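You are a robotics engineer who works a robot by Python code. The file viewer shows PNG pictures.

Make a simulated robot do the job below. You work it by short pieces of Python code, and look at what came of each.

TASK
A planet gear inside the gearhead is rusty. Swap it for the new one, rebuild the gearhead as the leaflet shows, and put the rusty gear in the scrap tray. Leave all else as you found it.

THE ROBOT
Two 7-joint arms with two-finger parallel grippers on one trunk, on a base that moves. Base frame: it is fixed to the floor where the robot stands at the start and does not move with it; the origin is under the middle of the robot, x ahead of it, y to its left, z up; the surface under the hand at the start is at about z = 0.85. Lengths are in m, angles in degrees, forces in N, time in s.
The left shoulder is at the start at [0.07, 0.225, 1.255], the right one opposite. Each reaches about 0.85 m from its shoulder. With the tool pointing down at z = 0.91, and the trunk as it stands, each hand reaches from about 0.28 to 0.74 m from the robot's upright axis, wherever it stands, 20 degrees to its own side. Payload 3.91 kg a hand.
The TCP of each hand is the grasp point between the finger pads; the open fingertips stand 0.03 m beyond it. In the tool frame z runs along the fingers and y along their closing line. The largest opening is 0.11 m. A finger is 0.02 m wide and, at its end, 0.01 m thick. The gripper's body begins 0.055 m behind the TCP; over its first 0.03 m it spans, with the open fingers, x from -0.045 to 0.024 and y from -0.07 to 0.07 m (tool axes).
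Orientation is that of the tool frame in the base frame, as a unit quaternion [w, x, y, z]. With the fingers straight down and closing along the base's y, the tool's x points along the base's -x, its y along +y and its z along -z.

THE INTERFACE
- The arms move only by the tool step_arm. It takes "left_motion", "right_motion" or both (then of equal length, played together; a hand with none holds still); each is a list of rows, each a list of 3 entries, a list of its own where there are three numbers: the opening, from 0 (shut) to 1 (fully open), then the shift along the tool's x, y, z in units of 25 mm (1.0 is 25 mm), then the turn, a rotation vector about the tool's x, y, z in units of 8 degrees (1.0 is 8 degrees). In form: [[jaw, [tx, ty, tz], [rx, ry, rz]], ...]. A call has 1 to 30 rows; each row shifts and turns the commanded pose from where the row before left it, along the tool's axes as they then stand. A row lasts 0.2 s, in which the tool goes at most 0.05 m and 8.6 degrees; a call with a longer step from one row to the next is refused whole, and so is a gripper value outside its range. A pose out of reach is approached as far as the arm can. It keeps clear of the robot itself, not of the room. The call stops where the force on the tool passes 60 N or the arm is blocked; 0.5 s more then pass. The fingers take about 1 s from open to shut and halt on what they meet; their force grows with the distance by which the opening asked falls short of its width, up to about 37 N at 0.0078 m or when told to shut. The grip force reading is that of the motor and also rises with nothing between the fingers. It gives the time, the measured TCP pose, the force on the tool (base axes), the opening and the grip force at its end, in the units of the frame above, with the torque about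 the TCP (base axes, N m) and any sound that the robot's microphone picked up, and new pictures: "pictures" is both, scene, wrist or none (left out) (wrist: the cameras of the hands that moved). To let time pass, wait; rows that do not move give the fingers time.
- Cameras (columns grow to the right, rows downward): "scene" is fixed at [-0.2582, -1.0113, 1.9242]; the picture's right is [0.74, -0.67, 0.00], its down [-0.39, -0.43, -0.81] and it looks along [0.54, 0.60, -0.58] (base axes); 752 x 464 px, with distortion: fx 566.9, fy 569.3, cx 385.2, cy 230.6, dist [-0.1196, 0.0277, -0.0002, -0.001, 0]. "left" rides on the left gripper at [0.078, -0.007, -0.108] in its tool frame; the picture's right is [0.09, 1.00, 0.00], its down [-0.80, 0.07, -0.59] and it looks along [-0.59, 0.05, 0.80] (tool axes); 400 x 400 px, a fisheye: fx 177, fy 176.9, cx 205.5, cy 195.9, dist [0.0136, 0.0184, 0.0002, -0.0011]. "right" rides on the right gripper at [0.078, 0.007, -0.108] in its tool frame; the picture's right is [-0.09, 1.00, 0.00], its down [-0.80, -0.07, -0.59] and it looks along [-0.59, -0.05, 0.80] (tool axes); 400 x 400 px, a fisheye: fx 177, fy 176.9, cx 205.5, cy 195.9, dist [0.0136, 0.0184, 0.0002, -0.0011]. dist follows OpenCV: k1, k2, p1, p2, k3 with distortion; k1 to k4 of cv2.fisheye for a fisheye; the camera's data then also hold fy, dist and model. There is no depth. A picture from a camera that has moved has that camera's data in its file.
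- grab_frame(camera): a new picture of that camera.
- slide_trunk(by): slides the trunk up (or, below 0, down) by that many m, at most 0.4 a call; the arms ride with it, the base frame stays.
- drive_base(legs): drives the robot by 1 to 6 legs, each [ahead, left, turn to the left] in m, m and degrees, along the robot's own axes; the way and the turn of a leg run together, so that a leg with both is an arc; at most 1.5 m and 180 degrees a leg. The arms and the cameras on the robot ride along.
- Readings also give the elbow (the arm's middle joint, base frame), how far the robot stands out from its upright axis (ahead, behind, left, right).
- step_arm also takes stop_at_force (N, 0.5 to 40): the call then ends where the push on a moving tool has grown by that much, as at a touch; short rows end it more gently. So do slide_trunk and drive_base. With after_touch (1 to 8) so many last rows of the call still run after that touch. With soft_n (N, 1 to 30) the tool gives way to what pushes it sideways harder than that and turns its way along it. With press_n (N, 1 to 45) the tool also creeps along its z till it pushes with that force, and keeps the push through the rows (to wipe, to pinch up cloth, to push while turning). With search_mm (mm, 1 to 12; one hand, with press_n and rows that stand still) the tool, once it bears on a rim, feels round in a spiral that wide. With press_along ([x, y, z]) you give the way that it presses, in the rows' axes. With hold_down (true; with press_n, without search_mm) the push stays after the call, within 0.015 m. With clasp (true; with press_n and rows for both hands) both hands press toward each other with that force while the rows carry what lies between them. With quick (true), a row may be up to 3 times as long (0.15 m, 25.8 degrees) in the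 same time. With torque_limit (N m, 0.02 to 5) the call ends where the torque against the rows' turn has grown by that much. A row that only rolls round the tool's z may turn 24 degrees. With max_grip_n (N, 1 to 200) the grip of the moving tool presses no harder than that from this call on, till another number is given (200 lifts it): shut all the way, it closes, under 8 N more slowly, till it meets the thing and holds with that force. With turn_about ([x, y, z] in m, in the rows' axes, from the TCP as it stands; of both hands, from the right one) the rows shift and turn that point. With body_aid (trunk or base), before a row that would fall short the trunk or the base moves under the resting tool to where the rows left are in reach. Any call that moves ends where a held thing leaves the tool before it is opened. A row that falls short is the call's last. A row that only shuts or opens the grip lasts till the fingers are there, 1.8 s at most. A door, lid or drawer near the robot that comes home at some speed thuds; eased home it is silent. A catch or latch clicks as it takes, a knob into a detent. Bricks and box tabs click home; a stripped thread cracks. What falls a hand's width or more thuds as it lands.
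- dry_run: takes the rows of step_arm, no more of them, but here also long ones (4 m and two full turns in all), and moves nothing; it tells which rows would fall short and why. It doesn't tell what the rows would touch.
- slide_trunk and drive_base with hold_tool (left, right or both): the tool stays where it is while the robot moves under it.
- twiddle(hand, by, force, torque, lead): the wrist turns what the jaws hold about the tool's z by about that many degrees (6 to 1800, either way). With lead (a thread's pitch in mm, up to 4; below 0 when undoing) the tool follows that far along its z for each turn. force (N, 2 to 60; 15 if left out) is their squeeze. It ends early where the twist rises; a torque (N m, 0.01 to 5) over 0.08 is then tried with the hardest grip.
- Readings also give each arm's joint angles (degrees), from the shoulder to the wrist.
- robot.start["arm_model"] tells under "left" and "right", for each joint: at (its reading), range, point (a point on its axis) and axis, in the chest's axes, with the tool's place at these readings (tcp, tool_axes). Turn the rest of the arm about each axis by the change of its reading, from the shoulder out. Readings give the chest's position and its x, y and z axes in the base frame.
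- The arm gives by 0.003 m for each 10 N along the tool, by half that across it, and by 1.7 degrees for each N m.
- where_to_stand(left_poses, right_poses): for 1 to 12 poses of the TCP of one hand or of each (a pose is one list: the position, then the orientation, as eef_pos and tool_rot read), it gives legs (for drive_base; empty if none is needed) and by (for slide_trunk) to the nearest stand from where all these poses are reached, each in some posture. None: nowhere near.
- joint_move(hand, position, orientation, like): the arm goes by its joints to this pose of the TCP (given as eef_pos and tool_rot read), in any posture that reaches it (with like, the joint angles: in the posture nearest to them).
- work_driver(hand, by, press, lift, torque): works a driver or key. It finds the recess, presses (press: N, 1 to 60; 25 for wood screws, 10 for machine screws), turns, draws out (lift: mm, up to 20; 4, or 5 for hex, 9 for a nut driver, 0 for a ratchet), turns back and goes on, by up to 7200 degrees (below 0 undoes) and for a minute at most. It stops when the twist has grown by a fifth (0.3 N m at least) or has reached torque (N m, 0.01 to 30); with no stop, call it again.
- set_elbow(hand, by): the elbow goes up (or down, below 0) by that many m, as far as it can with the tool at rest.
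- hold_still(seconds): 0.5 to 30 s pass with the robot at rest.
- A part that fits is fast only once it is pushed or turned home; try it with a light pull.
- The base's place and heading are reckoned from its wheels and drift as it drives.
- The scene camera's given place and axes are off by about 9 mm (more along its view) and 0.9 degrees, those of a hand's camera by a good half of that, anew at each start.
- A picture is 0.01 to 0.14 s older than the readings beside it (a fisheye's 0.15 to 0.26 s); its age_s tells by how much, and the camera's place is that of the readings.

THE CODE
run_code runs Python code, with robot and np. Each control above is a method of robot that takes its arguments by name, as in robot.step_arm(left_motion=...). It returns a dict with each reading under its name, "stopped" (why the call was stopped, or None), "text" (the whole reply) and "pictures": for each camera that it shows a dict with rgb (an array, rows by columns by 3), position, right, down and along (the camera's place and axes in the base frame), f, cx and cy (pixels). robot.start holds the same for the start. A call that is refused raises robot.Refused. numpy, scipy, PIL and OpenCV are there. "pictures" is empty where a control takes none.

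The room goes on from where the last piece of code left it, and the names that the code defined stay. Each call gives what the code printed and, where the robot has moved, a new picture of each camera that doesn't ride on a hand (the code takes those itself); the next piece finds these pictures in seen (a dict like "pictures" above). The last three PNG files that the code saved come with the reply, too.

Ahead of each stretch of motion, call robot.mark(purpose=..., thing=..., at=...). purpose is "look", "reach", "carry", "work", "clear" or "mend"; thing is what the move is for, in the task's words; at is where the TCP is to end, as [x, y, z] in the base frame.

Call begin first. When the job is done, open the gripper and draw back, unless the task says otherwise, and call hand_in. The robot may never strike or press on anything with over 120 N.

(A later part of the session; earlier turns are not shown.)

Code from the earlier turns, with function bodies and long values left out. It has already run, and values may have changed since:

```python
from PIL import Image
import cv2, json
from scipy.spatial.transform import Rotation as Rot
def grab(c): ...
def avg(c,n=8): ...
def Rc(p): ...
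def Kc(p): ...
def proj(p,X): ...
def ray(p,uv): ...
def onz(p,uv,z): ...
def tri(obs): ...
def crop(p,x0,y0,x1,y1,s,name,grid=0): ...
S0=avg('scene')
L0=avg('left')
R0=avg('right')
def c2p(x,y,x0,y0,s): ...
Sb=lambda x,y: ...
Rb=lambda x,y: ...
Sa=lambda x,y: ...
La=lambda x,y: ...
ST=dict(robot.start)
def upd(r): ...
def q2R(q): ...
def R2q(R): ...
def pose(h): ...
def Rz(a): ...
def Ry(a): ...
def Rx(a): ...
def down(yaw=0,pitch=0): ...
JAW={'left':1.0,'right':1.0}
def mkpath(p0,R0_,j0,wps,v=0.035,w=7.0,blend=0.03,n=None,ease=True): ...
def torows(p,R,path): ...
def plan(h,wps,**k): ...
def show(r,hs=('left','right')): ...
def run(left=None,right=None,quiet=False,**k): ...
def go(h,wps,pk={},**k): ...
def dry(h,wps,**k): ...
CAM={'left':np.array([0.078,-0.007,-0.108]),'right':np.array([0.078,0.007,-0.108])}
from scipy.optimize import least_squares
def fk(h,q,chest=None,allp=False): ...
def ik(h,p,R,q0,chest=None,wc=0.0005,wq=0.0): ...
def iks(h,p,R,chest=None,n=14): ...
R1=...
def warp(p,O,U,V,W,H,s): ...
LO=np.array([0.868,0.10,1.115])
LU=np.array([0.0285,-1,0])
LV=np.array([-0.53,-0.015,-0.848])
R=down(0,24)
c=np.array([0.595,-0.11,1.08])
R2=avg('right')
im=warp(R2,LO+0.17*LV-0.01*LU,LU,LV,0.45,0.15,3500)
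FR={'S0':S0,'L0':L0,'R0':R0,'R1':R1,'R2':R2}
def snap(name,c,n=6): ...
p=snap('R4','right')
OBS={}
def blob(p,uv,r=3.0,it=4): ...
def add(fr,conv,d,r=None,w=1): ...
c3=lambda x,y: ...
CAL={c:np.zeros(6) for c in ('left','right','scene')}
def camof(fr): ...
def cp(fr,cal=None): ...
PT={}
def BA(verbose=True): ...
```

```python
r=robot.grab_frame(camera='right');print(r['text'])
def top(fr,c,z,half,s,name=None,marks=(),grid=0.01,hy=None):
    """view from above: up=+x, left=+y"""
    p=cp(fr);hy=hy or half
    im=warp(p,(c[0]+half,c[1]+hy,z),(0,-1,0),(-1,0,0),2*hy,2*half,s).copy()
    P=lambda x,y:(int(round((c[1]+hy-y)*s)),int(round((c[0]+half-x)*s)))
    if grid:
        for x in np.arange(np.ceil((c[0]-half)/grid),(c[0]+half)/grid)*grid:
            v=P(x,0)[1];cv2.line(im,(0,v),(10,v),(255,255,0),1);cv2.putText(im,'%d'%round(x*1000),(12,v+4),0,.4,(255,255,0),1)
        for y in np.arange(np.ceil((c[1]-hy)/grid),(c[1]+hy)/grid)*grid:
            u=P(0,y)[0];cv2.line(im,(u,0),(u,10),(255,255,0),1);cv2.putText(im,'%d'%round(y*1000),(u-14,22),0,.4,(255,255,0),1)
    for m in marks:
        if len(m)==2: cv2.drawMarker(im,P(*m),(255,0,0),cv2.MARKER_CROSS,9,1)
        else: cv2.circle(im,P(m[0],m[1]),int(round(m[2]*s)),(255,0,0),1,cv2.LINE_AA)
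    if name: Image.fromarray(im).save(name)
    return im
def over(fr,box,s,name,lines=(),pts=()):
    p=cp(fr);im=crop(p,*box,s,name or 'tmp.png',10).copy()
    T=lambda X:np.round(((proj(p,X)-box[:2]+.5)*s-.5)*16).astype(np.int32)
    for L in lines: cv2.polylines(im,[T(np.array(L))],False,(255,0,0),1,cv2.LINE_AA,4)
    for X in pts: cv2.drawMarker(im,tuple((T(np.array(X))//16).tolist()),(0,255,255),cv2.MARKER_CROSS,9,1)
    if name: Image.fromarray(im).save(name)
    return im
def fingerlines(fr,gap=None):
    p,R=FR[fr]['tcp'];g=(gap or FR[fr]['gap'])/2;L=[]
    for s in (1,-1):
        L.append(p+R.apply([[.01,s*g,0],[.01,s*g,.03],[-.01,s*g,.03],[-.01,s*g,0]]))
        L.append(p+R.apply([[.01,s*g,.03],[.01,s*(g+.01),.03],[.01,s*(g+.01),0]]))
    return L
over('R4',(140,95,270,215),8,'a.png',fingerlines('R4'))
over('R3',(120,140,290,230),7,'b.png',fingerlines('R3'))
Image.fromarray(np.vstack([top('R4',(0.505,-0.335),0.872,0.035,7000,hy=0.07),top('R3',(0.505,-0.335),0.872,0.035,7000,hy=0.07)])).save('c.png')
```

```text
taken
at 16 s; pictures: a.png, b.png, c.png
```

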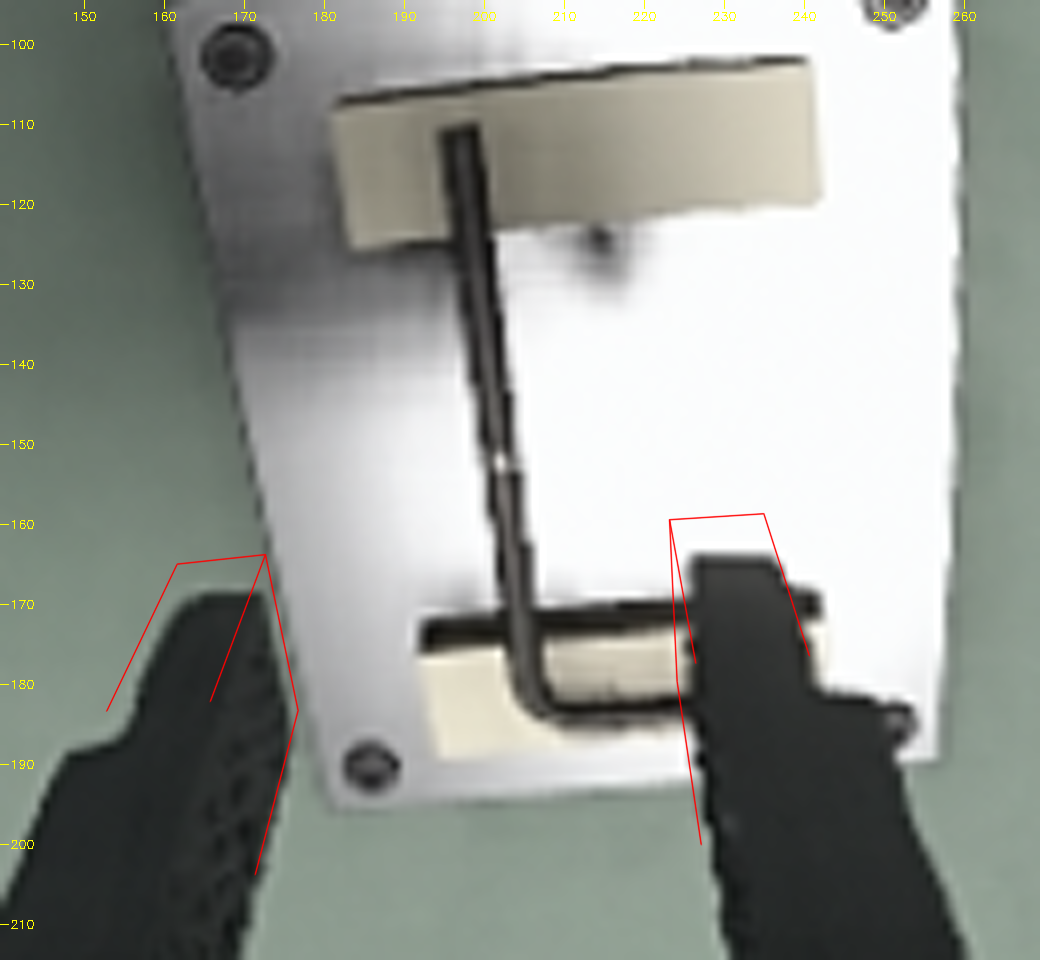

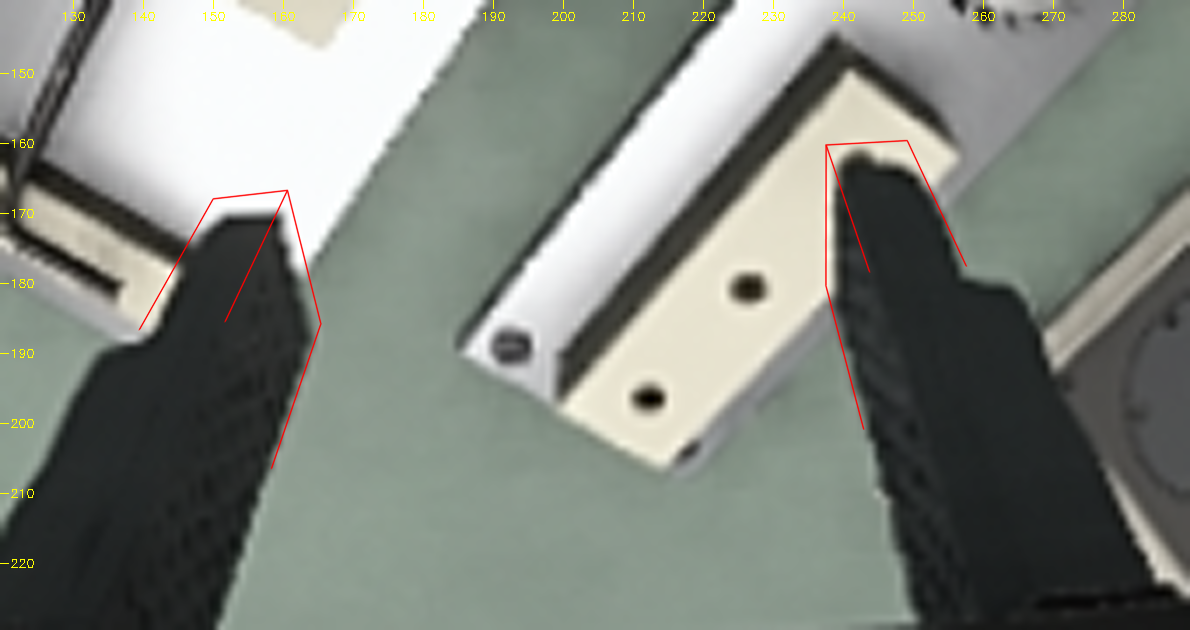

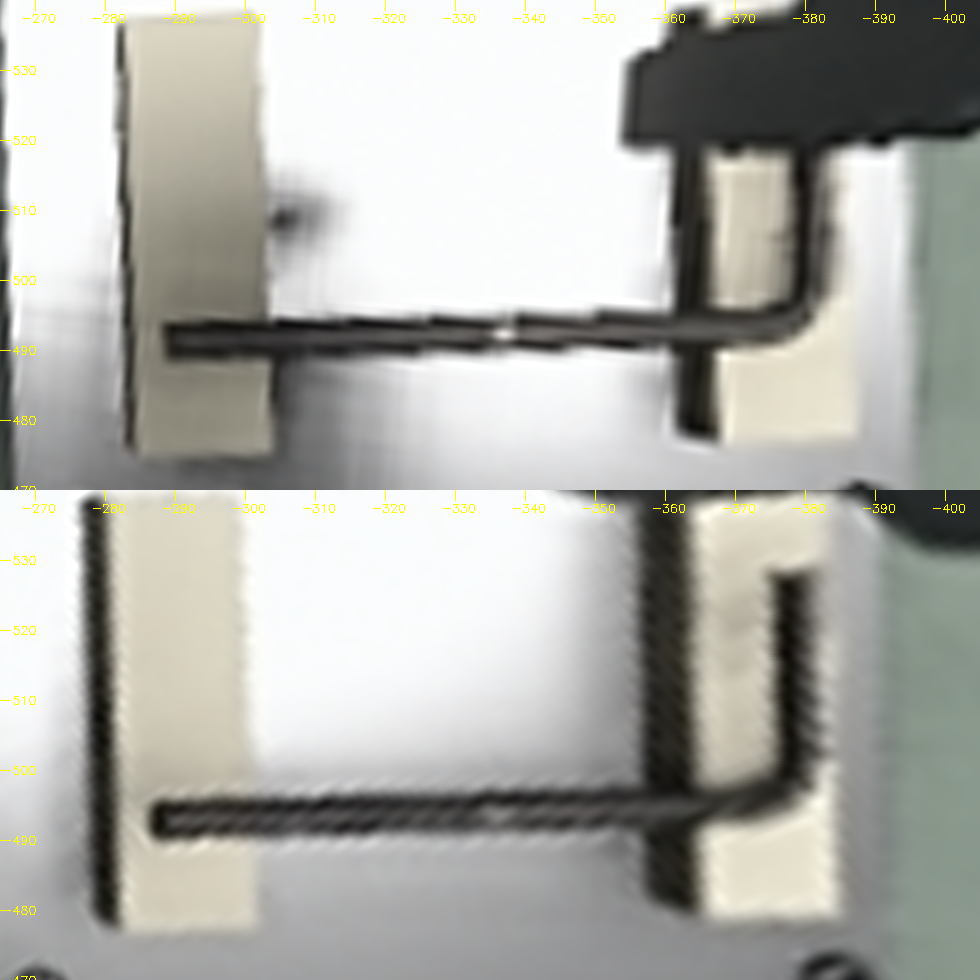

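```python
FR['R0']['gap']=0.1098;FR['R1']['gap']=0.1098;FR['R2']['gap']=0.0986;FR['L0']['gap']=0.1102
def toolcam(h,cal=None):
    """camera in tool frame"""
    fr={'right':'R4','left':'L1'}[h];p=cp(fr,cal);t,R=FR[fr]['tcp'];q=dict(p)
    q['position']=R.inv().apply(p['position']-t)
    for k in ('right','down','along'): q[k]=R.inv().apply(p[k])
    return q
ims=[]
for fr in ['R1','R2','R3','R4','L1']:
    h=camof(fr);row=[]
    for s in (-1,1):
        u=proj(toolcam(h),[0,s*FR[fr]['gap']/2,0.03]).round().astype(int)
        p=dict(FR[fr]);p['rgb']=(255*(p['rgb']/255.)**0.6).astype(np.uint8)
        row.append(crop(p,u[0]-15,u[1]-17,u[0]+15,u[1]+23,10,'tmp.png',5));print(fr,s,u[0]-15,u[1]-17)
    ims.append(np.vstack(row))
Image.fromarray(np.hstack(ims)).save('a.png')
```

```text
R1 -1 126 160
R1 1 246 151
R2 -1 131 160
R2 1 240 151
R3 -1 147 158
R3 1 222 152
R4 -1 160 157
R4 1 209 153
L1 -1 130 145
L1 1 248 154
at 16 s; pictures: tmp.png, a.png
```

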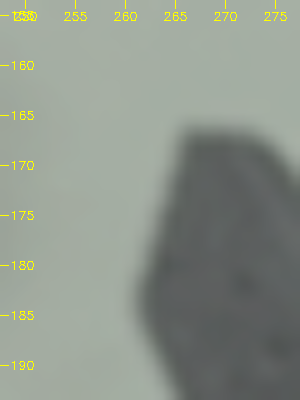

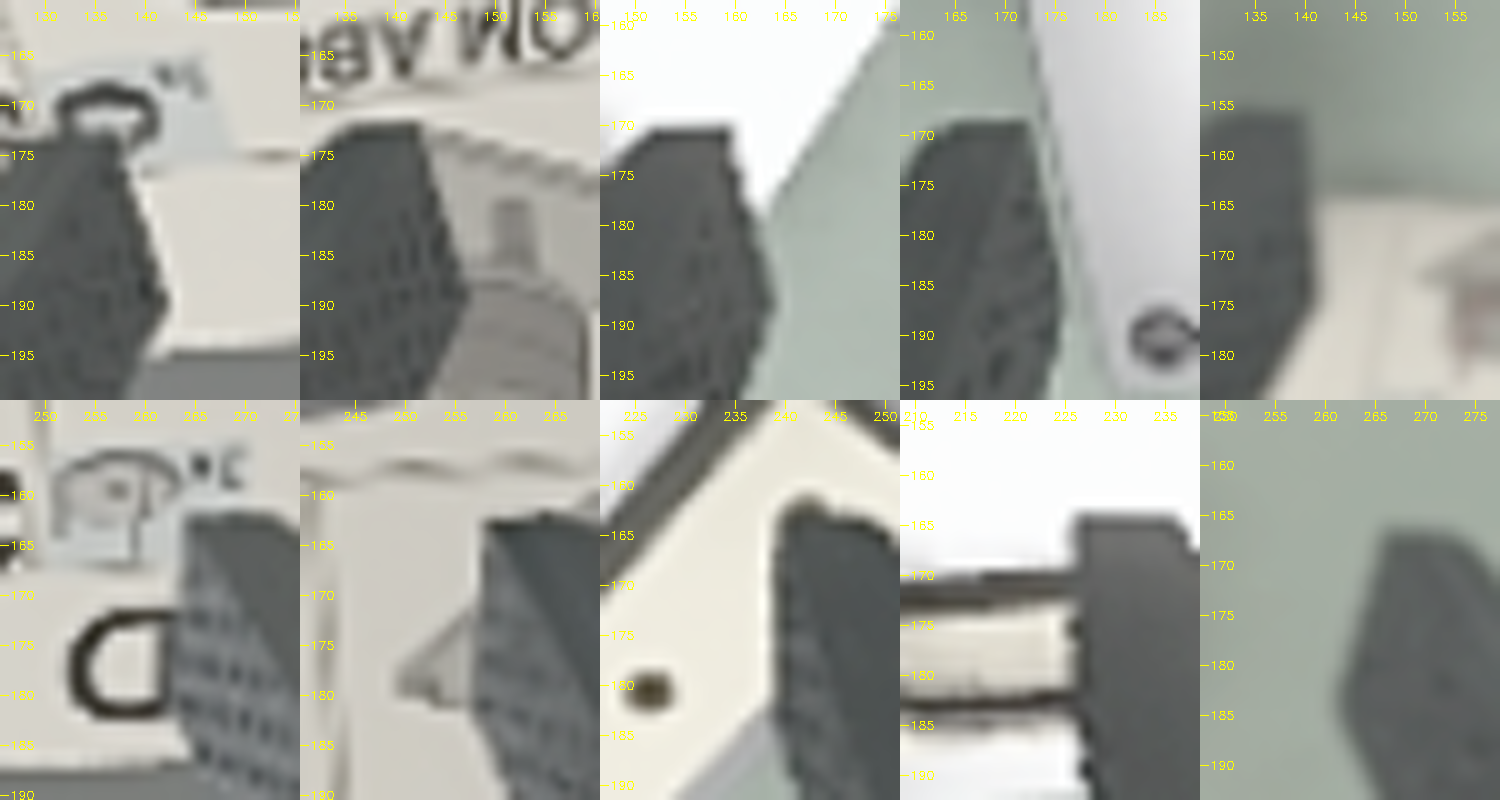

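```python
FING=[('right',.1098,-1,1,(137.2,172.8)),('right',.1098,-1,-1,(142.2,190.3)),('right',.1098,1,1,(263.6,161.8)),('right',.1098,1,-1,(261.6,180.0)),
('right',.0986,-1,1,(142.5,171.6)),('right',.0986,-1,-1,(147.2,189.3)),('right',.0986,1,1,(257.8,162.5)),('right',.0986,1,-1,(256.4,180.5)),
('right',.0664,-1,1,(159.5,170.0)),('right',.0664,-1,-1,(163.7,187.7)),('right',.0664,1,-1,(238.7,181.5)),
('right',.0433,-1,1,(172.2,168.4)),('right',.0433,-1,-1,(175.8,186.3)),('right',.0433,1,1,(225.8,163.9)),
('left',.1102,-1,1,(139.8,155.5)),('left',.1102,-1,-1,(141.2,174.5)),('left',.1102,1,1,(265.6,166.1)),('left',.1102,1,-1,(261.2,183.5))]
FP=np.array([.009,.001,.03]);DFR={}
def BA(verbose=True,sp=.0006,sr=.0015):
    global FP
    names=sorted({k for f,k in OBS if sum(1 for f2,k2 in OBS if k2==k)>1})
    X0=np.array([PT[k] if k in PT else tri([(cp(f),OBS[f,k2][0]) for f,k2 in OBS if k2==k])[0] for k in names])
    frs=sorted({f for f,k in OBS});cams=['left','right','scene']
    idx={f:[i for i,k in enumerate(names) if (f,k) in OBS] for f in frs}
    UV={f:np.array([OBS[f,names[i]][0] for i in idx[f]]) for f in frs};W={f:np.array([OBS[f,names[i]][1] for i in idx[f]]) for f in frs}
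    frs=[f for f in frs if idx[f]]
    sig=np.r_[[.0035]*3,[.006]*3,[.0035]*3,[.006]*3,[.006,.006,.01],[.012]*3]
    def f(x,rep=False):
        fp=x[-3:];x=x[:-3]
        cal={c:x[6*i:6*i+6] for i,c in enumerate(cams)};X=x[18:18+3*len(names)].reshape(-1,3);D=x[18+3*len(names):].reshape(-1,6)
        out=[x[:18]/sig,(D/np.r_[[sp]*3,[sr]*3]).ravel(),(fp-[.009,.001,.03])/[.002,.002,.0007]]
        for j,fr in enumerate(frs):
            e=proj(cp(fr,{camof(fr):cal[camof(fr)]+D[j]}),X[idx[fr]])-UV[fr]
            if rep:
                DFR[fr]=D[j].copy()
                print(fr,'rms',np.sqrt((e**2).mean()).round(2),(D[j]*1000).round(1),[(names[i],ee.round(1).tolist()) for i,ee in zip(idx[fr],e) if np.abs(ee).max()>.7])
            out.append((e*W[fr][:,None]/.2).ravel())
        for h in ('left','right'):
            F=[a for a in FING if a[0]==h]
            e=proj(toolcam(h,cal),np.array([[a[3]*fp[0],a[2]*(a[1]/2+fp[1]),fp[2]] for a in F]))-np.array([a[4] for a in F])
            if rep: print(h,'finger rms',np.sqrt((e**2).mean()).round(2))
            out.append(e.ravel()/.4)
        return np.concatenate(out)
    x0=np.r_[np.concatenate([CAL[c] for c in cams]),X0.ravel(),np.zeros(6*len(frs)),FP]
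    s=least_squares(f,x0,loss='soft_l1',f_scale=2,x_scale=0.001)
    sd=np.sqrt(np.diag(np.linalg.inv(s.jac.T@s.jac)));FP=s.x[-3:].copy();print('FP',FP.round(4))
    for i,c in enumerate(cams): CAL[c]=s.x[6*i:6*i+6].copy();print(c,(CAL[c]*1000).round(1),'+-',(sd[6*i:6*i+6]*1000).round(1))
    for i,k in enumerate(names):
        PT[k]=s.x[18+3*i:21+3*i].copy()
        if verbose is True or (verbose and k in verbose): print(k,PT[k].round(4),(sd[18+3*i:21+3*i]*1000).round(1))
    f(s.x,True)
add('R4',lambda x,y:c2p(x,y,140,95,8),dict(ktip=(459,126),kbend=(535,716)),w=.5)
add('R3',c3,dict(ktip=(427,368),kend=(411,543)),w=.4)
add('R0',Rb,dict(ktip=(325,284),kend=(146,375)),w=.4)
add('S0',Sb,dict(ktip=(737,665),kend=(949,741)),w=.4)
BA()
for fr,uv in (('R4',[(196.9,110.3),(205.0,176),(215,183.4)]),):
    print(onz(cp(fr),uv,PT['ktip'][2]))
```

```text
FP [0.0092 0.0008 0.0295]
left [ 2.2  2.5  5.  -6.5 -0.4 -5.7] +- [0.5 0.7 0.9 3.8 2.5 2.1]
right [ 5.4 -5.6  6.3  0.8 -8.3 -0.4] +- [0.4 0.5 0.8 2.3 2.3 1.5]
scene [  0.7   4.8 -11.7   0.4  -7.8  -2.4] +- [4.  5.  3.6 3.5 2.9 2.6]
gp1 [ 0.6085 -0.1616  0.859 ] [0.7 0.5 1.5]
gp2 [ 0.6582 -0.1603  0.8594] [0.9 0.5 1.6]
gp4 [ 0.6127 -0.3421  0.859 ] [0.7 0.8 1.4]
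h1 [ 0.6358 -0.2515  0.8813] [0.7 0.6 1.3]
h2 [ 0.6367 -0.2865  0.8813] [0.7 0.6 1.3]
h3 [ 0.6377 -0.3219  0.881 ] [0.7 0.7 1.3]
kend [ 0.5268 -0.3797  0.8668] [0.9 1.1 1.7]
kp1 [ 0.4605 -0.2757  0.8541] [0.5 0.6 1.3]
kp2 [ 0.5509 -0.2733  0.855 ] [0.6 0.6 1.4]
kp3 [ 0.5541 -0.3938  0.8541] [0.9 0.9 1.6]
kp4 [ 0.4632 -0.396   0.8547] [0.6 0.8 1.3]
ktip [ 0.491  -0.2874  0.868 ] [0.6 0.7 1.8]
lf1 [ 0.7753 -0.1567  0.9224] [8.8 2.5 8.3]
lf2 [ 0.7691 -0.0705  0.9272] [8.1 2.  7.7]
lf3 [0.7643 0.0137 0.9284] [8.1 6.2 7.9]
pinA [ 0.43   -0.0054  0.9686] [0.8 0.9 1.4]
pinB [0.5165 0.0478 0.9694] [0.9 0.9 1.4]
pinC [ 0.5191 -0.0542  0.9689] [0.9 0.9 1.4]
plate1 [ 0.4157 -0.0805  0.8587] [0.7 0.7 1.5]
plate2 [0.4118 0.0692 0.8587] [0.8 0.8 1.6]
plate3 [ 0.5664 -0.0768  0.8582] [0.8 0.8 1.8]
scrA [ 0.46   -0.0557  0.9717] [0.8 0.9 1.4]
scrB [0.4576 0.0452 0.9733] [0.8 0.9 1.4]
scrC [ 0.547  -0.003   0.9728] [0.9 0.9 1.4]
shaft [ 0.4888 -0.0051  0.9908] [0.8 0.8 1.3]
L0 rms 0.15 [-0.1  0.5  0.  -0.8 -0.3 -0.1] []
R0 rms 0.15 [ 0.8 -0.   0.2 -0.5  1.6 -0.4] []
R1 rms 0.12 [ 0.1  0.1  0.  -0.1  0.1  0.3] []
R2 rms 0.12 [ 0.9  0.1 -0.6  0.6  0.4 -0.6] []
R3 rms 0.15 [-0.8  0.8  0.2 -0.7 -1.5 -0.2] []
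R4 rms 0.06 [-0.  -0.1  1.1 -0.4 -0.6  0.3] []
S0 rms 0.13 [ 0.   0.  -0.   0.  -0.1 -0. ] []
left finger rms 0.31
right finger rms 0.34
[[ 0.49103917 -0.28676997  0.86800465]
 [ 0.49266579 -0.36719684  0.86800465]
 [ 0.50438347 -0.37896399  0.86800465]]
at 16 s; pictures: none, as the robot has not moved
```

```python
KG=np.array([0.4918,-0.322,0.892]);KR=down(-88.7)
robot.mark(purpose='reach',thing='hex key',at=KG.tolist())
r=go('right',[(KG+[0,0,0.025],KR,0.2),(KG,KR,0.2)],pk=dict(v=0.02))
p=snap('R5','right');over('R5',(120,90,290,235),6,'a.png')
tc=toolcam('right')
print(onz(cp('R5'),[(200,150)],0.868))
top('R5',(0.505,-0.325),0.868,0.035,9000,'b.png',hy=0.06,marks=[KG[:2]])
```

```text
t 17.1 stopped: None
  right [ 0.4916 -0.3229  0.8925] z [ 0.    -0.003 -1.   ] y [ 1.     0.028 -0.   ] gap 0.0224 grip 0.1 F [0.0, 0.0, -0.7] T [-0.02, 0.0, 0.05] J [9.6, 3.9, 14.1, 75.2, -14.6, -85.0, 88.5]
   > right joints allow a turn about the tool's z of: [170.0, -360.0]
[ 0.49460541 -0.29543229  0.868     ]
at 17 s; pictures: scene, a.png, b.png
```

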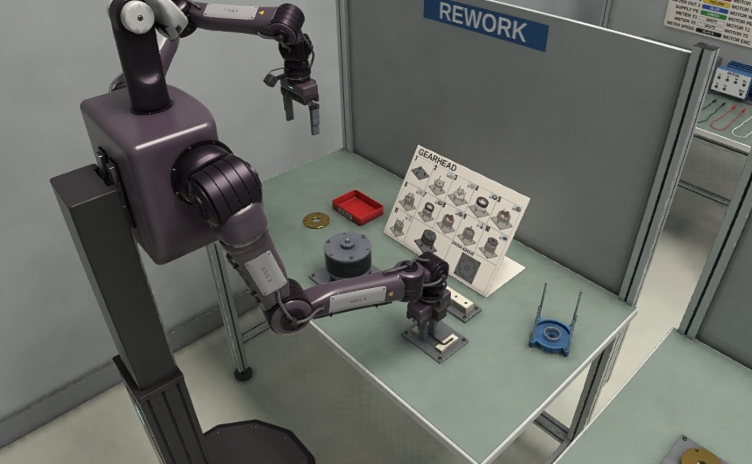

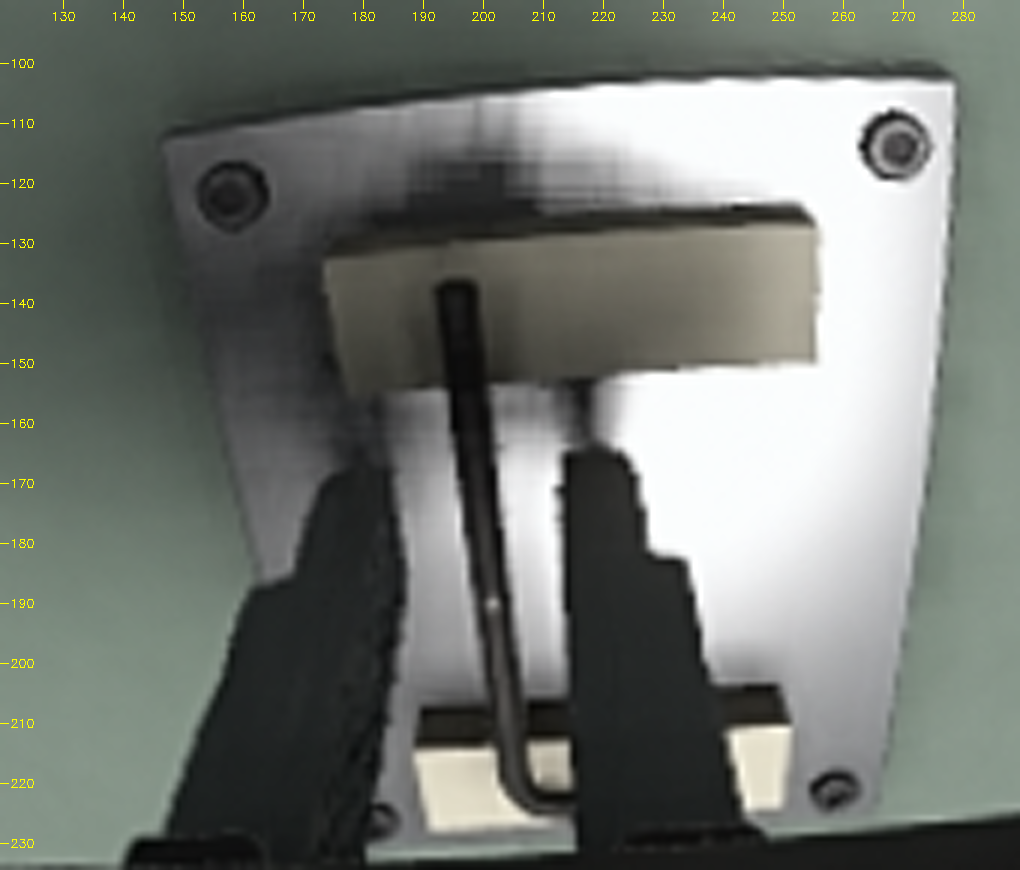

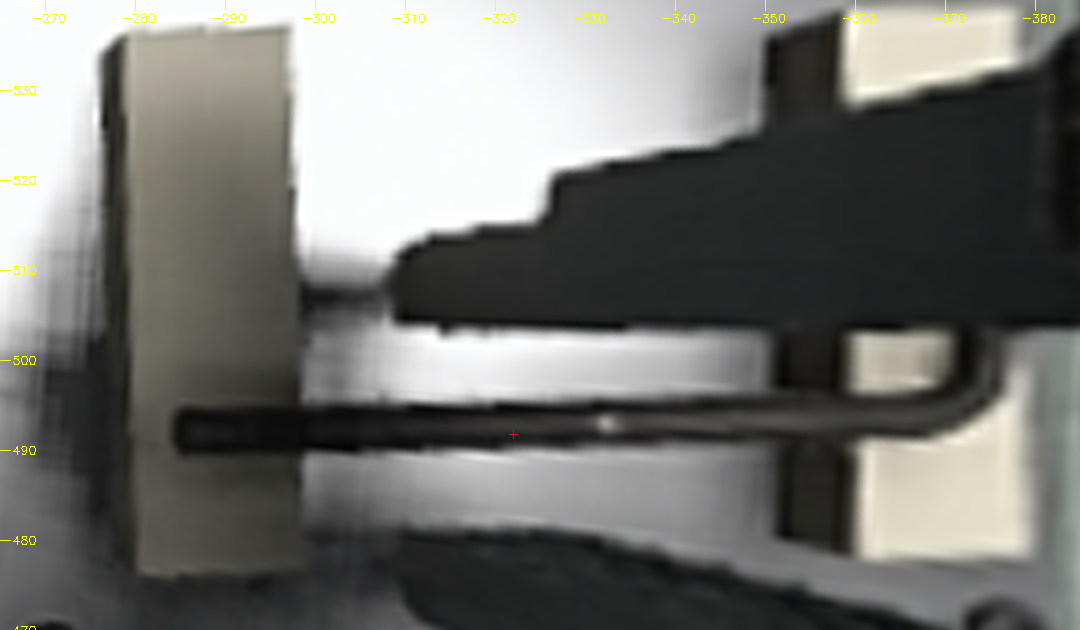

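```python
c=lambda x,y:c2p(x,y,120,90,6)
add('R5',c,dict(kp1=(232,195),kp2=(895,145),kp3=(835,790)))
add('R5',c,dict(ktip=(456,283),kbend=(535,808),b1=(324,259),b2=(818,224),b3=(817,363),b4=(414,750),b5=(790,725)),w=.5)
add('R4',lambda x,y:c2p(x,y,140,95,8),dict(b1=(331,108),b2=(808,62),b3=(822,202),b4=(418,655)),w=.5)
BA(['kp1','kp2','kp3','ktip','kbend','b1','b2','b3','b4','h2','scrA'])
print(FR['R5']['position'],FR['R5']['tcp'][0]+FR['R5']['tcp'][1].apply(CAM['right']))
print(FR['R4']['position'],FR['R4']['tcp'][0]+FR['R4']['tcp'][1].apply(CAM['right']))
print(FR['R3']['position'],FR['R3']['tcp'][0]+FR['R3']['tcp'][1].apply(CAM['right']))
```

```text
FP [0.0092 0.0007 0.0296]
left [ 2.   2.3  5.3 -6.8  1.  -5.1] +- [0.5 0.7 0.9 3.8 2.5 2.1]
right [ 5.1 -5.6  6.6  1.  -7.   0.8] +- [0.4 0.5 0.8 2.2 2.2 1.5]
scene [  1.7   7.  -14.9   1.6  -8.3  -1.3] +- [4.  5.2 3.5 3.6 2.9 2.6]
b1 [ 0.4745 -0.2836  0.8629] [0.8 1.  3.9]
b2 [ 0.5372 -0.2815  0.8655] [0.9 0.9 3.5]
b3 [ 0.5387 -0.3013  0.8639] [0.9 1.2 3.1]
b4 [ 0.4759 -0.3697  0.8612] [0.7 2.  2.8]
h2 [ 0.6373 -0.2867  0.8798] [0.6 0.6 1.3]
kbend [ 0.4954 -0.3788  0.8675] [0.8 2.1 2.7]
kp1 [ 0.4608 -0.2758  0.8523] [0.5 0.6 1.3]
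kp2 [ 0.5513 -0.2734  0.853 ] [0.5 0.6 1.4]
kp3 [ 0.5543 -0.3942  0.8524] [0.6 0.8 1.3]
ktip [ 0.4914 -0.2874  0.8662] [0.5 0.7 1.7]
scrA [ 0.4602 -0.0555  0.971 ] [0.8 0.9 1.4]
L0 rms 0.15 [-0.   0.5  0.  -0.9 -0.1  0. ] []
R0 rms 0.15 [ 0.6 -0.2  0.3 -0.2  1.1 -0.7] []
R1 rms 0.12 [ 0.2  0.1  0.  -0.1  0.2  0.3] []
R2 rms 0.11 [ 1.1 -0.  -0.4  0.5  0.6 -0.1] []
R3 rms 0.16 [-0.7  0.5  0.7 -0.6 -1.2 -0.3] []
R4 rms 0.27 [ 0.2 -0.7  1.9  0.1 -0.3 -0. ] [('kbend', [1.3, -0.0])]
R5 rms 0.2 [-0.3  2.4 -0.9 -0.7 -0.4  0.7] [('kbend', [-0.8, 0.0])]
S0 rms 0.14 [ 0.   0.1 -0.   0.  -0.1 -0. ] []
left finger rms 0.32
right finger rms 0.34
[ 0.4974 -0.2461  1.0018] [ 0.49638682 -0.24442808  1.00027868]
[ 0.4984 -0.2589  1.066 ] [ 0.49741698 -0.25552579  1.0628    ]
[ 0.5292 -0.1985  1.1109] [ 0.52771    -0.19720482  1.10864877]
at 17 s; pictures: none, as the robot has not moved
```

```python
def Rzy(z,y):
    z=np.array(z,float);z/=np.linalg.norm(z);y=np.array(y,float);y-=z*(y@z);y/=np.linalg.norm(y)
    return Rot.from_matrix(np.stack([np.cross(y,z),y,z],1))
FR['R1']['tcp']=(np.array([0.7446,-0.1282,1.1078]),Rzy([0.883,-0.001,-0.469],[0.002,1,0.001]))
FR['R2']['tcp']=(np.array([0.7108,-0.1167,1.0122]),Rzy([0.407,-0.003,-0.913],[-0.003,1,-0.005]))
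FR['R0']['tcp']=(np.array(robot.start['right_eef_pos']),q2R(robot.start['right_tool_rot']))
FR['L0']['tcp']=(np.array(robot.start['left_eef_pos']),q2R(robot.start['left_tool_rot']))
for fr in ['R0','R1','R2','R3','R4','R5','L0','L1']:
    p=FR[fr];t,R=p['tcp']
    print(fr,(R.inv().apply(p['position']-t)*1000).round(1),R.inv().apply(p['along']).round(4),R.inv().apply(p['right']).round(4))
for i in range(3): print(grab('right')['position'])
```

```text
R0 [  76.8    5.7 -111.4] [-0.5913 -0.0523  0.8047] [-8.88e-02  9.96e-01 -5.00e-04]
R1 [  76.3    5.8 -109.2] [-0.5904 -0.0521  0.8053] [-8.670e-02  9.962e-01  9.000e-04]
R2 [  76.7    5.6 -110.8] [-0.5927 -0.0546  0.8037] [-9.070e-02  9.959e-01  8.000e-04]
R3 [  76.1    7.2 -110.3] [-0.5931 -0.0526  0.8034] [-8.90e-02  9.96e-01 -5.00e-04]
R4 [  74.6    7.9 -111.2] [-0.5913 -0.054   0.8046] [-9.010e-02  9.959e-01  7.000e-04]
R5 [  76.3    8.  -109.5] [-0.5931 -0.0526  0.8035] [-8.89e-02  9.96e-01 -3.00e-04]
L0 [  79.2   -6.  -108.7] [-0.5901  0.0521  0.8057] [ 0.0846  0.9964 -0.0024]
L1 [  77.9   -6.6 -109.5] [-0.5925  0.0533  0.8038] [ 0.086   0.9963 -0.0026]
[ 0.4974 -0.2461  1.0018]
[ 0.4974 -0.2461  1.0018]
[ 0.4974 -0.2461  1.0018]
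at 17 s; pictures: none, as the robot has not moved
```

```python
MOUNT={}
for h,fr in (('right','R0'),('left','L0')):
    t,R=FR[fr]['tcp'];MOUNT[h]=(R.inv().apply(FR[fr]['position']-t),R.as_matrix().T@Rc(FR[fr]))
USE=0.0
def cp(fr,cal=None):
    p=dict(FR[fr]);h=camof(fr);c=(cal or CAL)[h];M=Rc(p)
    if h!='scene' and USE>0:
        t,R=p['tcp'];Rm=R.as_matrix();p['position']=p['position']*(1-USE)+USE*(t+Rm@MOUNT[h][0]);M=M*(1-USE)+USE*Rm@MOUNT[h][1]
    p['position']=p['position']+M@c[:3];M=M@cv2.Rodrigues(c[3:].copy())[0]
    p['right'],p['down'],p['along']=M.T
    return p
def toolcam(h,cal=None):
    c=(cal or CAL)[h];q=dict(FR['R0' if h=='right' else 'L0']);t,M=MOUNT[h]
    q['position']=t+M@c[:3];q['right'],q['down'],q['along']=(M@cv2.Rodrigues(c[3:].copy())[0]).T
    return q
for k in [k for k in OBS if k[1]=='kbend']: del OBS[k]
for USE in (0.0,1.0):
    print('USE',USE);BA(['kp1','ktip','h2','scrA'])
```

```text
USE 0.0
FP [0.0093 0.0011 0.0299]
left [ 1.1  4.1  4.5 -8.1  3.3 -5.2] +- [0.5 0.7 0.9 3.8 2.5 2.1]
right [ 7.2 -4.3  6.7  0.  -6.7 -0.5] +- [0.4 0.5 0.8 2.2 2.1 1.5]
scene [  3.    5.4 -14.3   1.5  -8.6  -2.6] +- [4.1 5.  3.5 3.5 2.9 2.6]
h2 [ 0.6393 -0.2862  0.8807] [0.6 0.6 1.2]
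kp1 [ 0.4627 -0.2755  0.8531] [0.5 0.6 1.2]
ktip [ 0.4933 -0.2872  0.867 ] [0.5 0.7 1.6]
scrA [ 0.4616 -0.0553  0.9721] [0.8 0.9 1.3]
L0 rms 0.15 [ 0.2  0.2  0.1 -0.7  0.3  0.1] []
R0 rms 0.14 [-0.2  0.   0.3 -0.4 -0.5 -1.1] []
R1 rms 0.13 [ 0.  -0.1  0.1 -0.   0.1  0.1] []
R2 rms 0.11 [ 0.3  0.2  0.1 -0.2  0.7 -0.3] []
R3 rms 0.16 [-0.9  0.2  0.3 -0.1 -1.3 -0.3] []
R4 rms 0.08 [ 0.1 -1.9  0.7  0.7 -0.4  0.2] []
R5 rms 0.09 [-0.4  1.1 -1.9 -0.3 -0.3  0.2] []
S0 rms 0.13 [ 0.   0.  -0.   0.  -0.1 -0. ] []
left finger rms 0.31
right finger rms 0.32
USE 1.0
FP [0.0093 0.0013 0.0297]
left [ 1.3  4.6  3.8 -5.9  1.9 -5.1] +- [0.5 0.7 0.9 3.7 2.5 2.1]
right [ 7.3 -3.9  5.8  1.2 -6.8  0.2] +- [0.4 0.5 0.8 2.2 2.1 1.4]
scene [  2.8   5.3 -10.    2.1  -9.4  -1.2] +- [4.1 5.  3.4 3.5 2.9 2.6]
h2 [ 0.6372 -0.285   0.8829] [0.6 0.6 1.2]
kp1 [ 0.4612 -0.2743  0.8558] [0.4 0.5 1.2]
ktip [ 0.4916 -0.2859  0.8696] [0.5 0.6 1.6]
scrA [ 0.4606 -0.0548  0.974 ] [0.8 0.8 1.3]
L0 rms 0.15 [ 0.1  0.2  0.  -0.5  0.1  0.2] []
R0 rms 0.14 [ 0.2 -0.1  0.1 -0.   0.6 -0.7] []
R1 rms 0.15 [ 0.1 -0.2  0.1 -0.   0.2  0.1] []
R2 rms 0.12 [ 0.2  0.2 -0.5  0.1 -0.2 -0.1] []
R3 rms 0.15 [-0.5 -0.   0.5 -0.1 -0.8 -0.5] []
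R4 rms 0.08 [ 0.2 -0.5  1.2  0.1 -0.4  0.5] []
R5 rms 0.08 [-0.1  0.8 -1.3 -0.3  0.1  0.2] []
S0 rms 0.13 [ 0.   0.  -0.   0.  -0.1 -0. ] []
left finger rms 0.31
right finger rms 0.31
at 17 s; pictures: none, as the robot has not moved
```

```python
USE=0.75;BA(False)
def jaw(h,j,n=1,**k):
    return run(**{h:[[j,[0,0,0],[0,0,0]]]*n},**k)
KPICK=pose('right')
r=jaw('right',0)
p=snap('R6','right');over('R6',(120,90,290,235),6,'a.png')
HY=15;HK=np.array([0.51,-0.08,1.12]);HR=down(HY,90);HP=HK-HR.apply([0,0,0.0245])
dry('right',[(KG+[0,0,0.07],KR,0),(HP,HR,0)])
dry('left',[(HK+[0,0,0.12],down(HY-90),0.3),(HK+[0,0,0.05],down(HY-90),0.3),((0.4606,-0.055,1.065),down(HY-90),0)])
```

```text
FP [0.0093 0.0013 0.0298]
left [ 1.2  4.5  4.  -6.4  2.2 -5.1] +- [0.5 0.7 0.9 3.8 2.5 2.1]
right [ 7.3 -4.   6.   0.9 -6.8 -0. ] +- [0.4 0.5 0.8 2.2 2.1 1.4]
scene [  2.9   5.3 -11.1   1.9  -9.1  -1.6] +- [4.1 5.  3.4 3.5 2.9 2.6]
L0 rms 0.15 [ 0.1  0.2  0.  -0.6  0.1  0.2] []
R0 rms 0.14 [ 0.1 -0.1  0.1 -0.1  0.3 -0.8] []
R1 rms 0.15 [ 0.1 -0.1  0.1 -0.   0.2  0.1] []
R2 rms 0.12 [ 0.2  0.2 -0.3  0.  -0.  -0.2] []
R3 rms 0.15 [-0.6  0.   0.4 -0.1 -0.9 -0.5] []
R4 rms 0.08 [ 0.2 -0.8  1.1  0.3 -0.4  0.4] []
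R5 rms 0.08 [-0.2  0.9 -1.5 -0.3 -0.   0.2] []
S0 rms 0.13 [ 0.   0.  -0.   0.  -0.1 -0. ] []
left finger rms 0.31
right finger rms 0.31
t 17.9 stopped: None
  right [ 0.4919 -0.3225  0.8923] z [ 0.    -0.003 -1.   ] y [ 1.     0.028 -0.   ] gap 0.0046 grip 37.1 F [-0.2, 0.0, -0.2] T [0.01, -0.03, 0.0] J [9.7, 3.9, 14.0, 75.1, -14.6, -85.0, 88.5]
   > left_mean force: [0.15, -0.1, -0.16]
   > right_mean force: [0.28, -0.03, -0.05]
   > right joints allow a turn about the tool's z of: [170.0, -360.0]
right 22 every row is in reach
left 18 every row is in reach
at 18 s; pictures: scene, a.png
```

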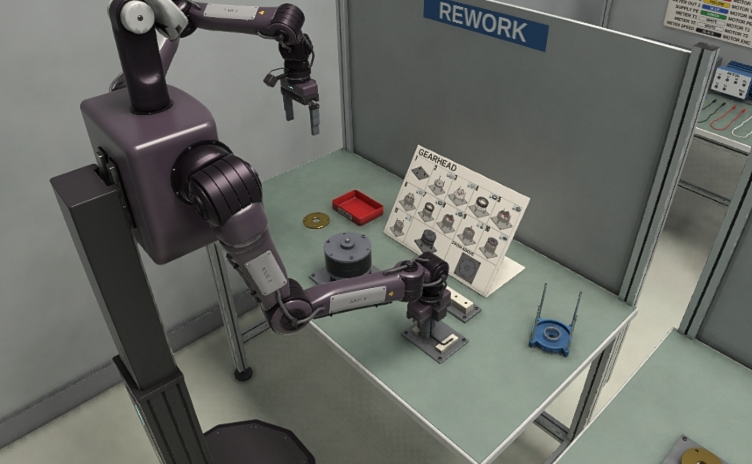

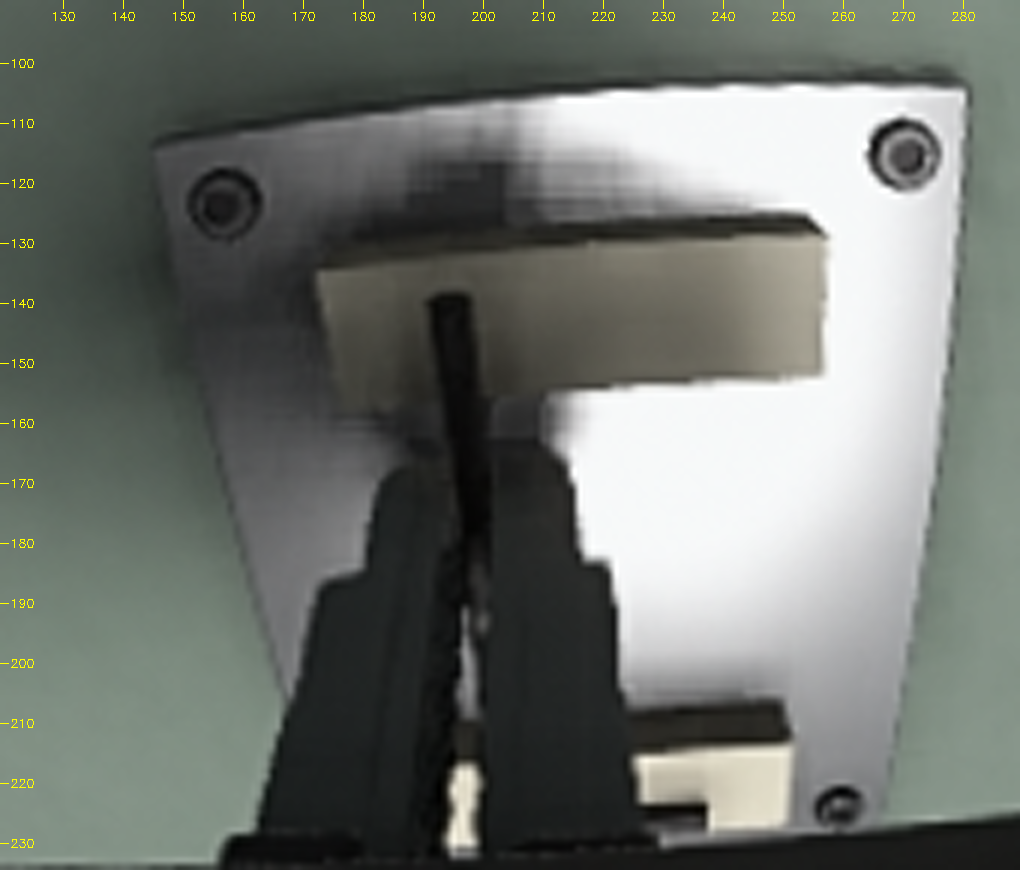

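```python
t,R=FR['R6']['tcp'];print((R.inv().apply(FR['R6']['position']-t)*1000).round(1),FR['R6']['age_s'])
add('R6',c,dict(kp1=(225,203),kp2=(904,154),kp3=(839,808)))
add('R6',c,dict(b1=(317,271),b2=(828,234),b3=(823,376),b5=(793,741)),w=.5)
def still(h,n=2): return [[JAW[h],[0,0,0],[0,0,0]]]*n
def settle(rows,n=1): return rows+[[rows[-1][0],[0,0,0],[0,0,0]]]*n
def go(h,wps,pk={},st=1,**k): return run(**{h:settle(plan(h,wps,**pk),st)},**k)
def go2(wl,wr,pl={},pr={},st=1,**k):
    a=plan('left',wl,**pl);b=plan('right',wr,**pr);n=max(len(a),len(b))
    return run(left=settle(plan('left',wl,**{**pl,'n':n}),st),right=settle(plan('right',wr,**{**pr,'n':n}),st),**k)
robot.mark(purpose='carry',thing='hex key',at=HP.tolist())
r=go2([(HK+[0,0.0,0.125],down(HY-90),0.3)],[(KG+[0,0,0.07],KR,0),(HP,HR,0)])
snap('R7','right');snap('L2','left');snap('S2','scene')
crop(FR['R7'],0,0,400,260,3,'a.png',20);crop(FR['L2'],0,0,400,260,3,'b.png',20)
```

```text
[  76.9    8.4 -110. ] 0.189
t 23.9 stopped: None
  left [ 0.5106 -0.082   1.2453] z [-0.002  0.007 -1.   ] y [ 0.965  0.261 -0.   ] gap 0.0327 grip 0.0 F [0.6, -1.0, 0.4] T [0.01, 0.02, 0.03] J [124.5, -11.6, -124.7, 72.0, -59.7, 44.3, 100.2]
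  right [ 0.4871 -0.0871  1.1199] z [0.967 0.254 0.003] y [-0.254  0.967  0.001] gap 0.0046 grip 37.1 F [-0.2, 0.4, -0.1] T [-0.02, -0.03, -0.04] J [38.2, 42.7, -104.2, 109.2, 72.7, -22.1, 34.0]
   > left joints allow a turn about the tool's z of: [60.0, -80.0]
   > right joints allow a turn about the tool's z of: [140.0, -210.0]
at 24 s; pictures: scene, a.png, b.png
```

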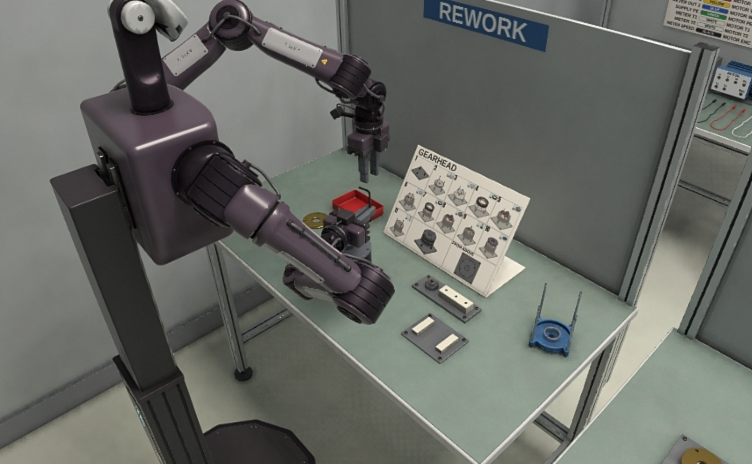

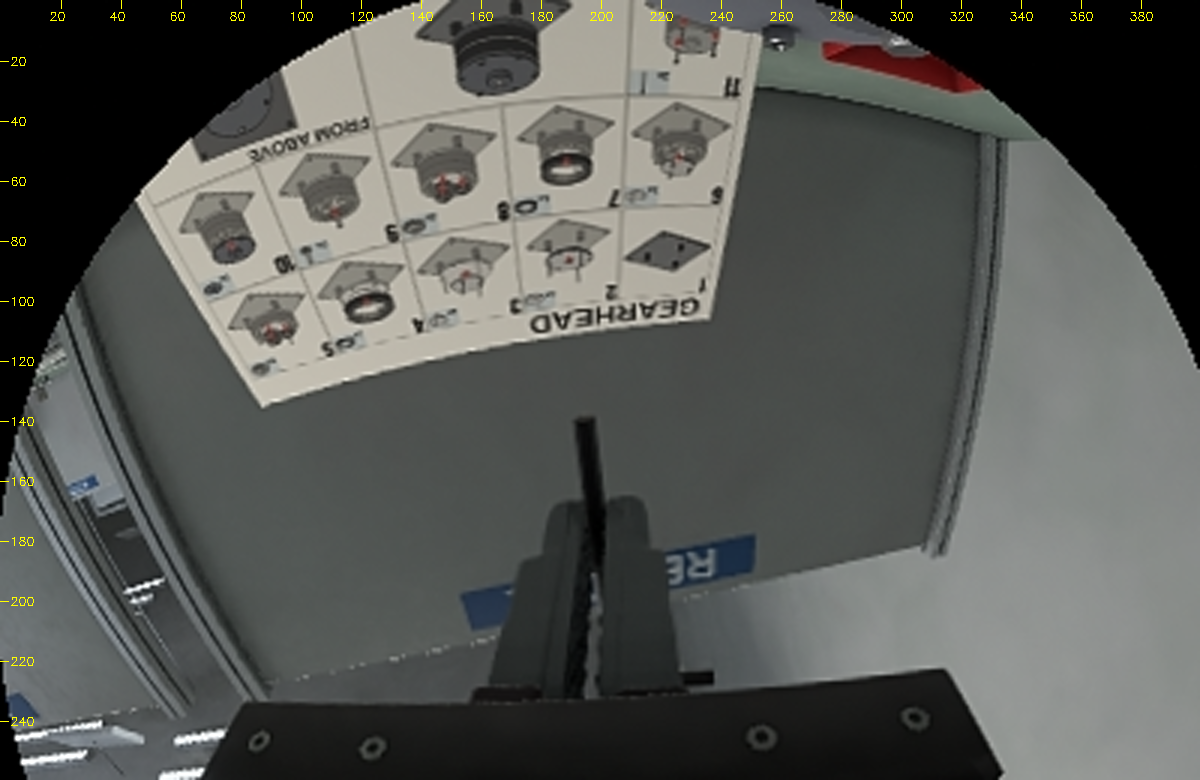

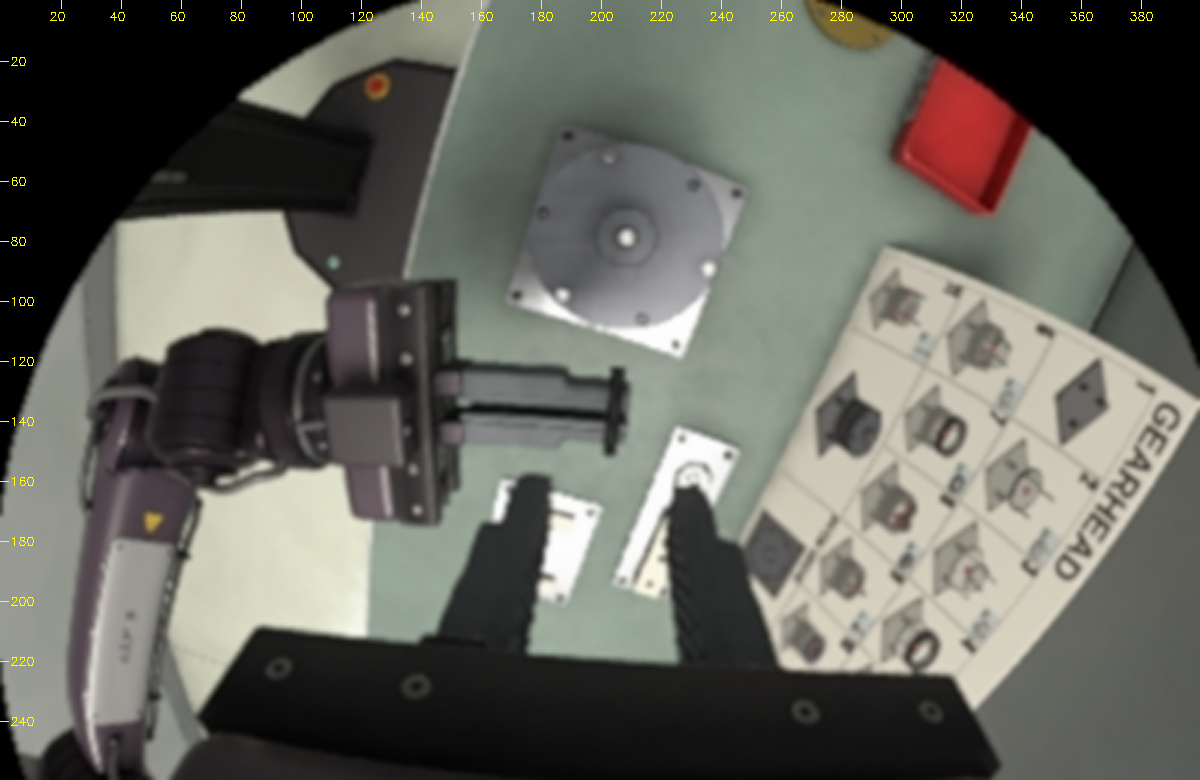

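```python
over('L2',(160,35,255,125),10,'a.png',pts=[PT[k] for k in ['scrA','scrB','scrC','pinA','pinB','pinC','plate1','plate2','plate3','shaft']])
def keylines(t,R,tip=0.036,bend=-0.056,z=0.0235):
    return [t+R.apply([[tip,0,z],[bend,0,z],[bend,0.034,z]])]
KL=keylines(*pose('right'))
over('L2',(160,115,255,205),10,'b.png',KL+fingerlines('L2'),pts=[PT[k] for k in ['gp1','gp2','gp4']])
Image.fromarray(np.hstack([over('S2',(345,160,390,230),12,None,KL+fingerlines('L2')),over('R7',(180,130,250,235),8,None,KL)])).save('c.png')
```

```text
at 24 s; pictures: b.png, tmp.png, c.png
```

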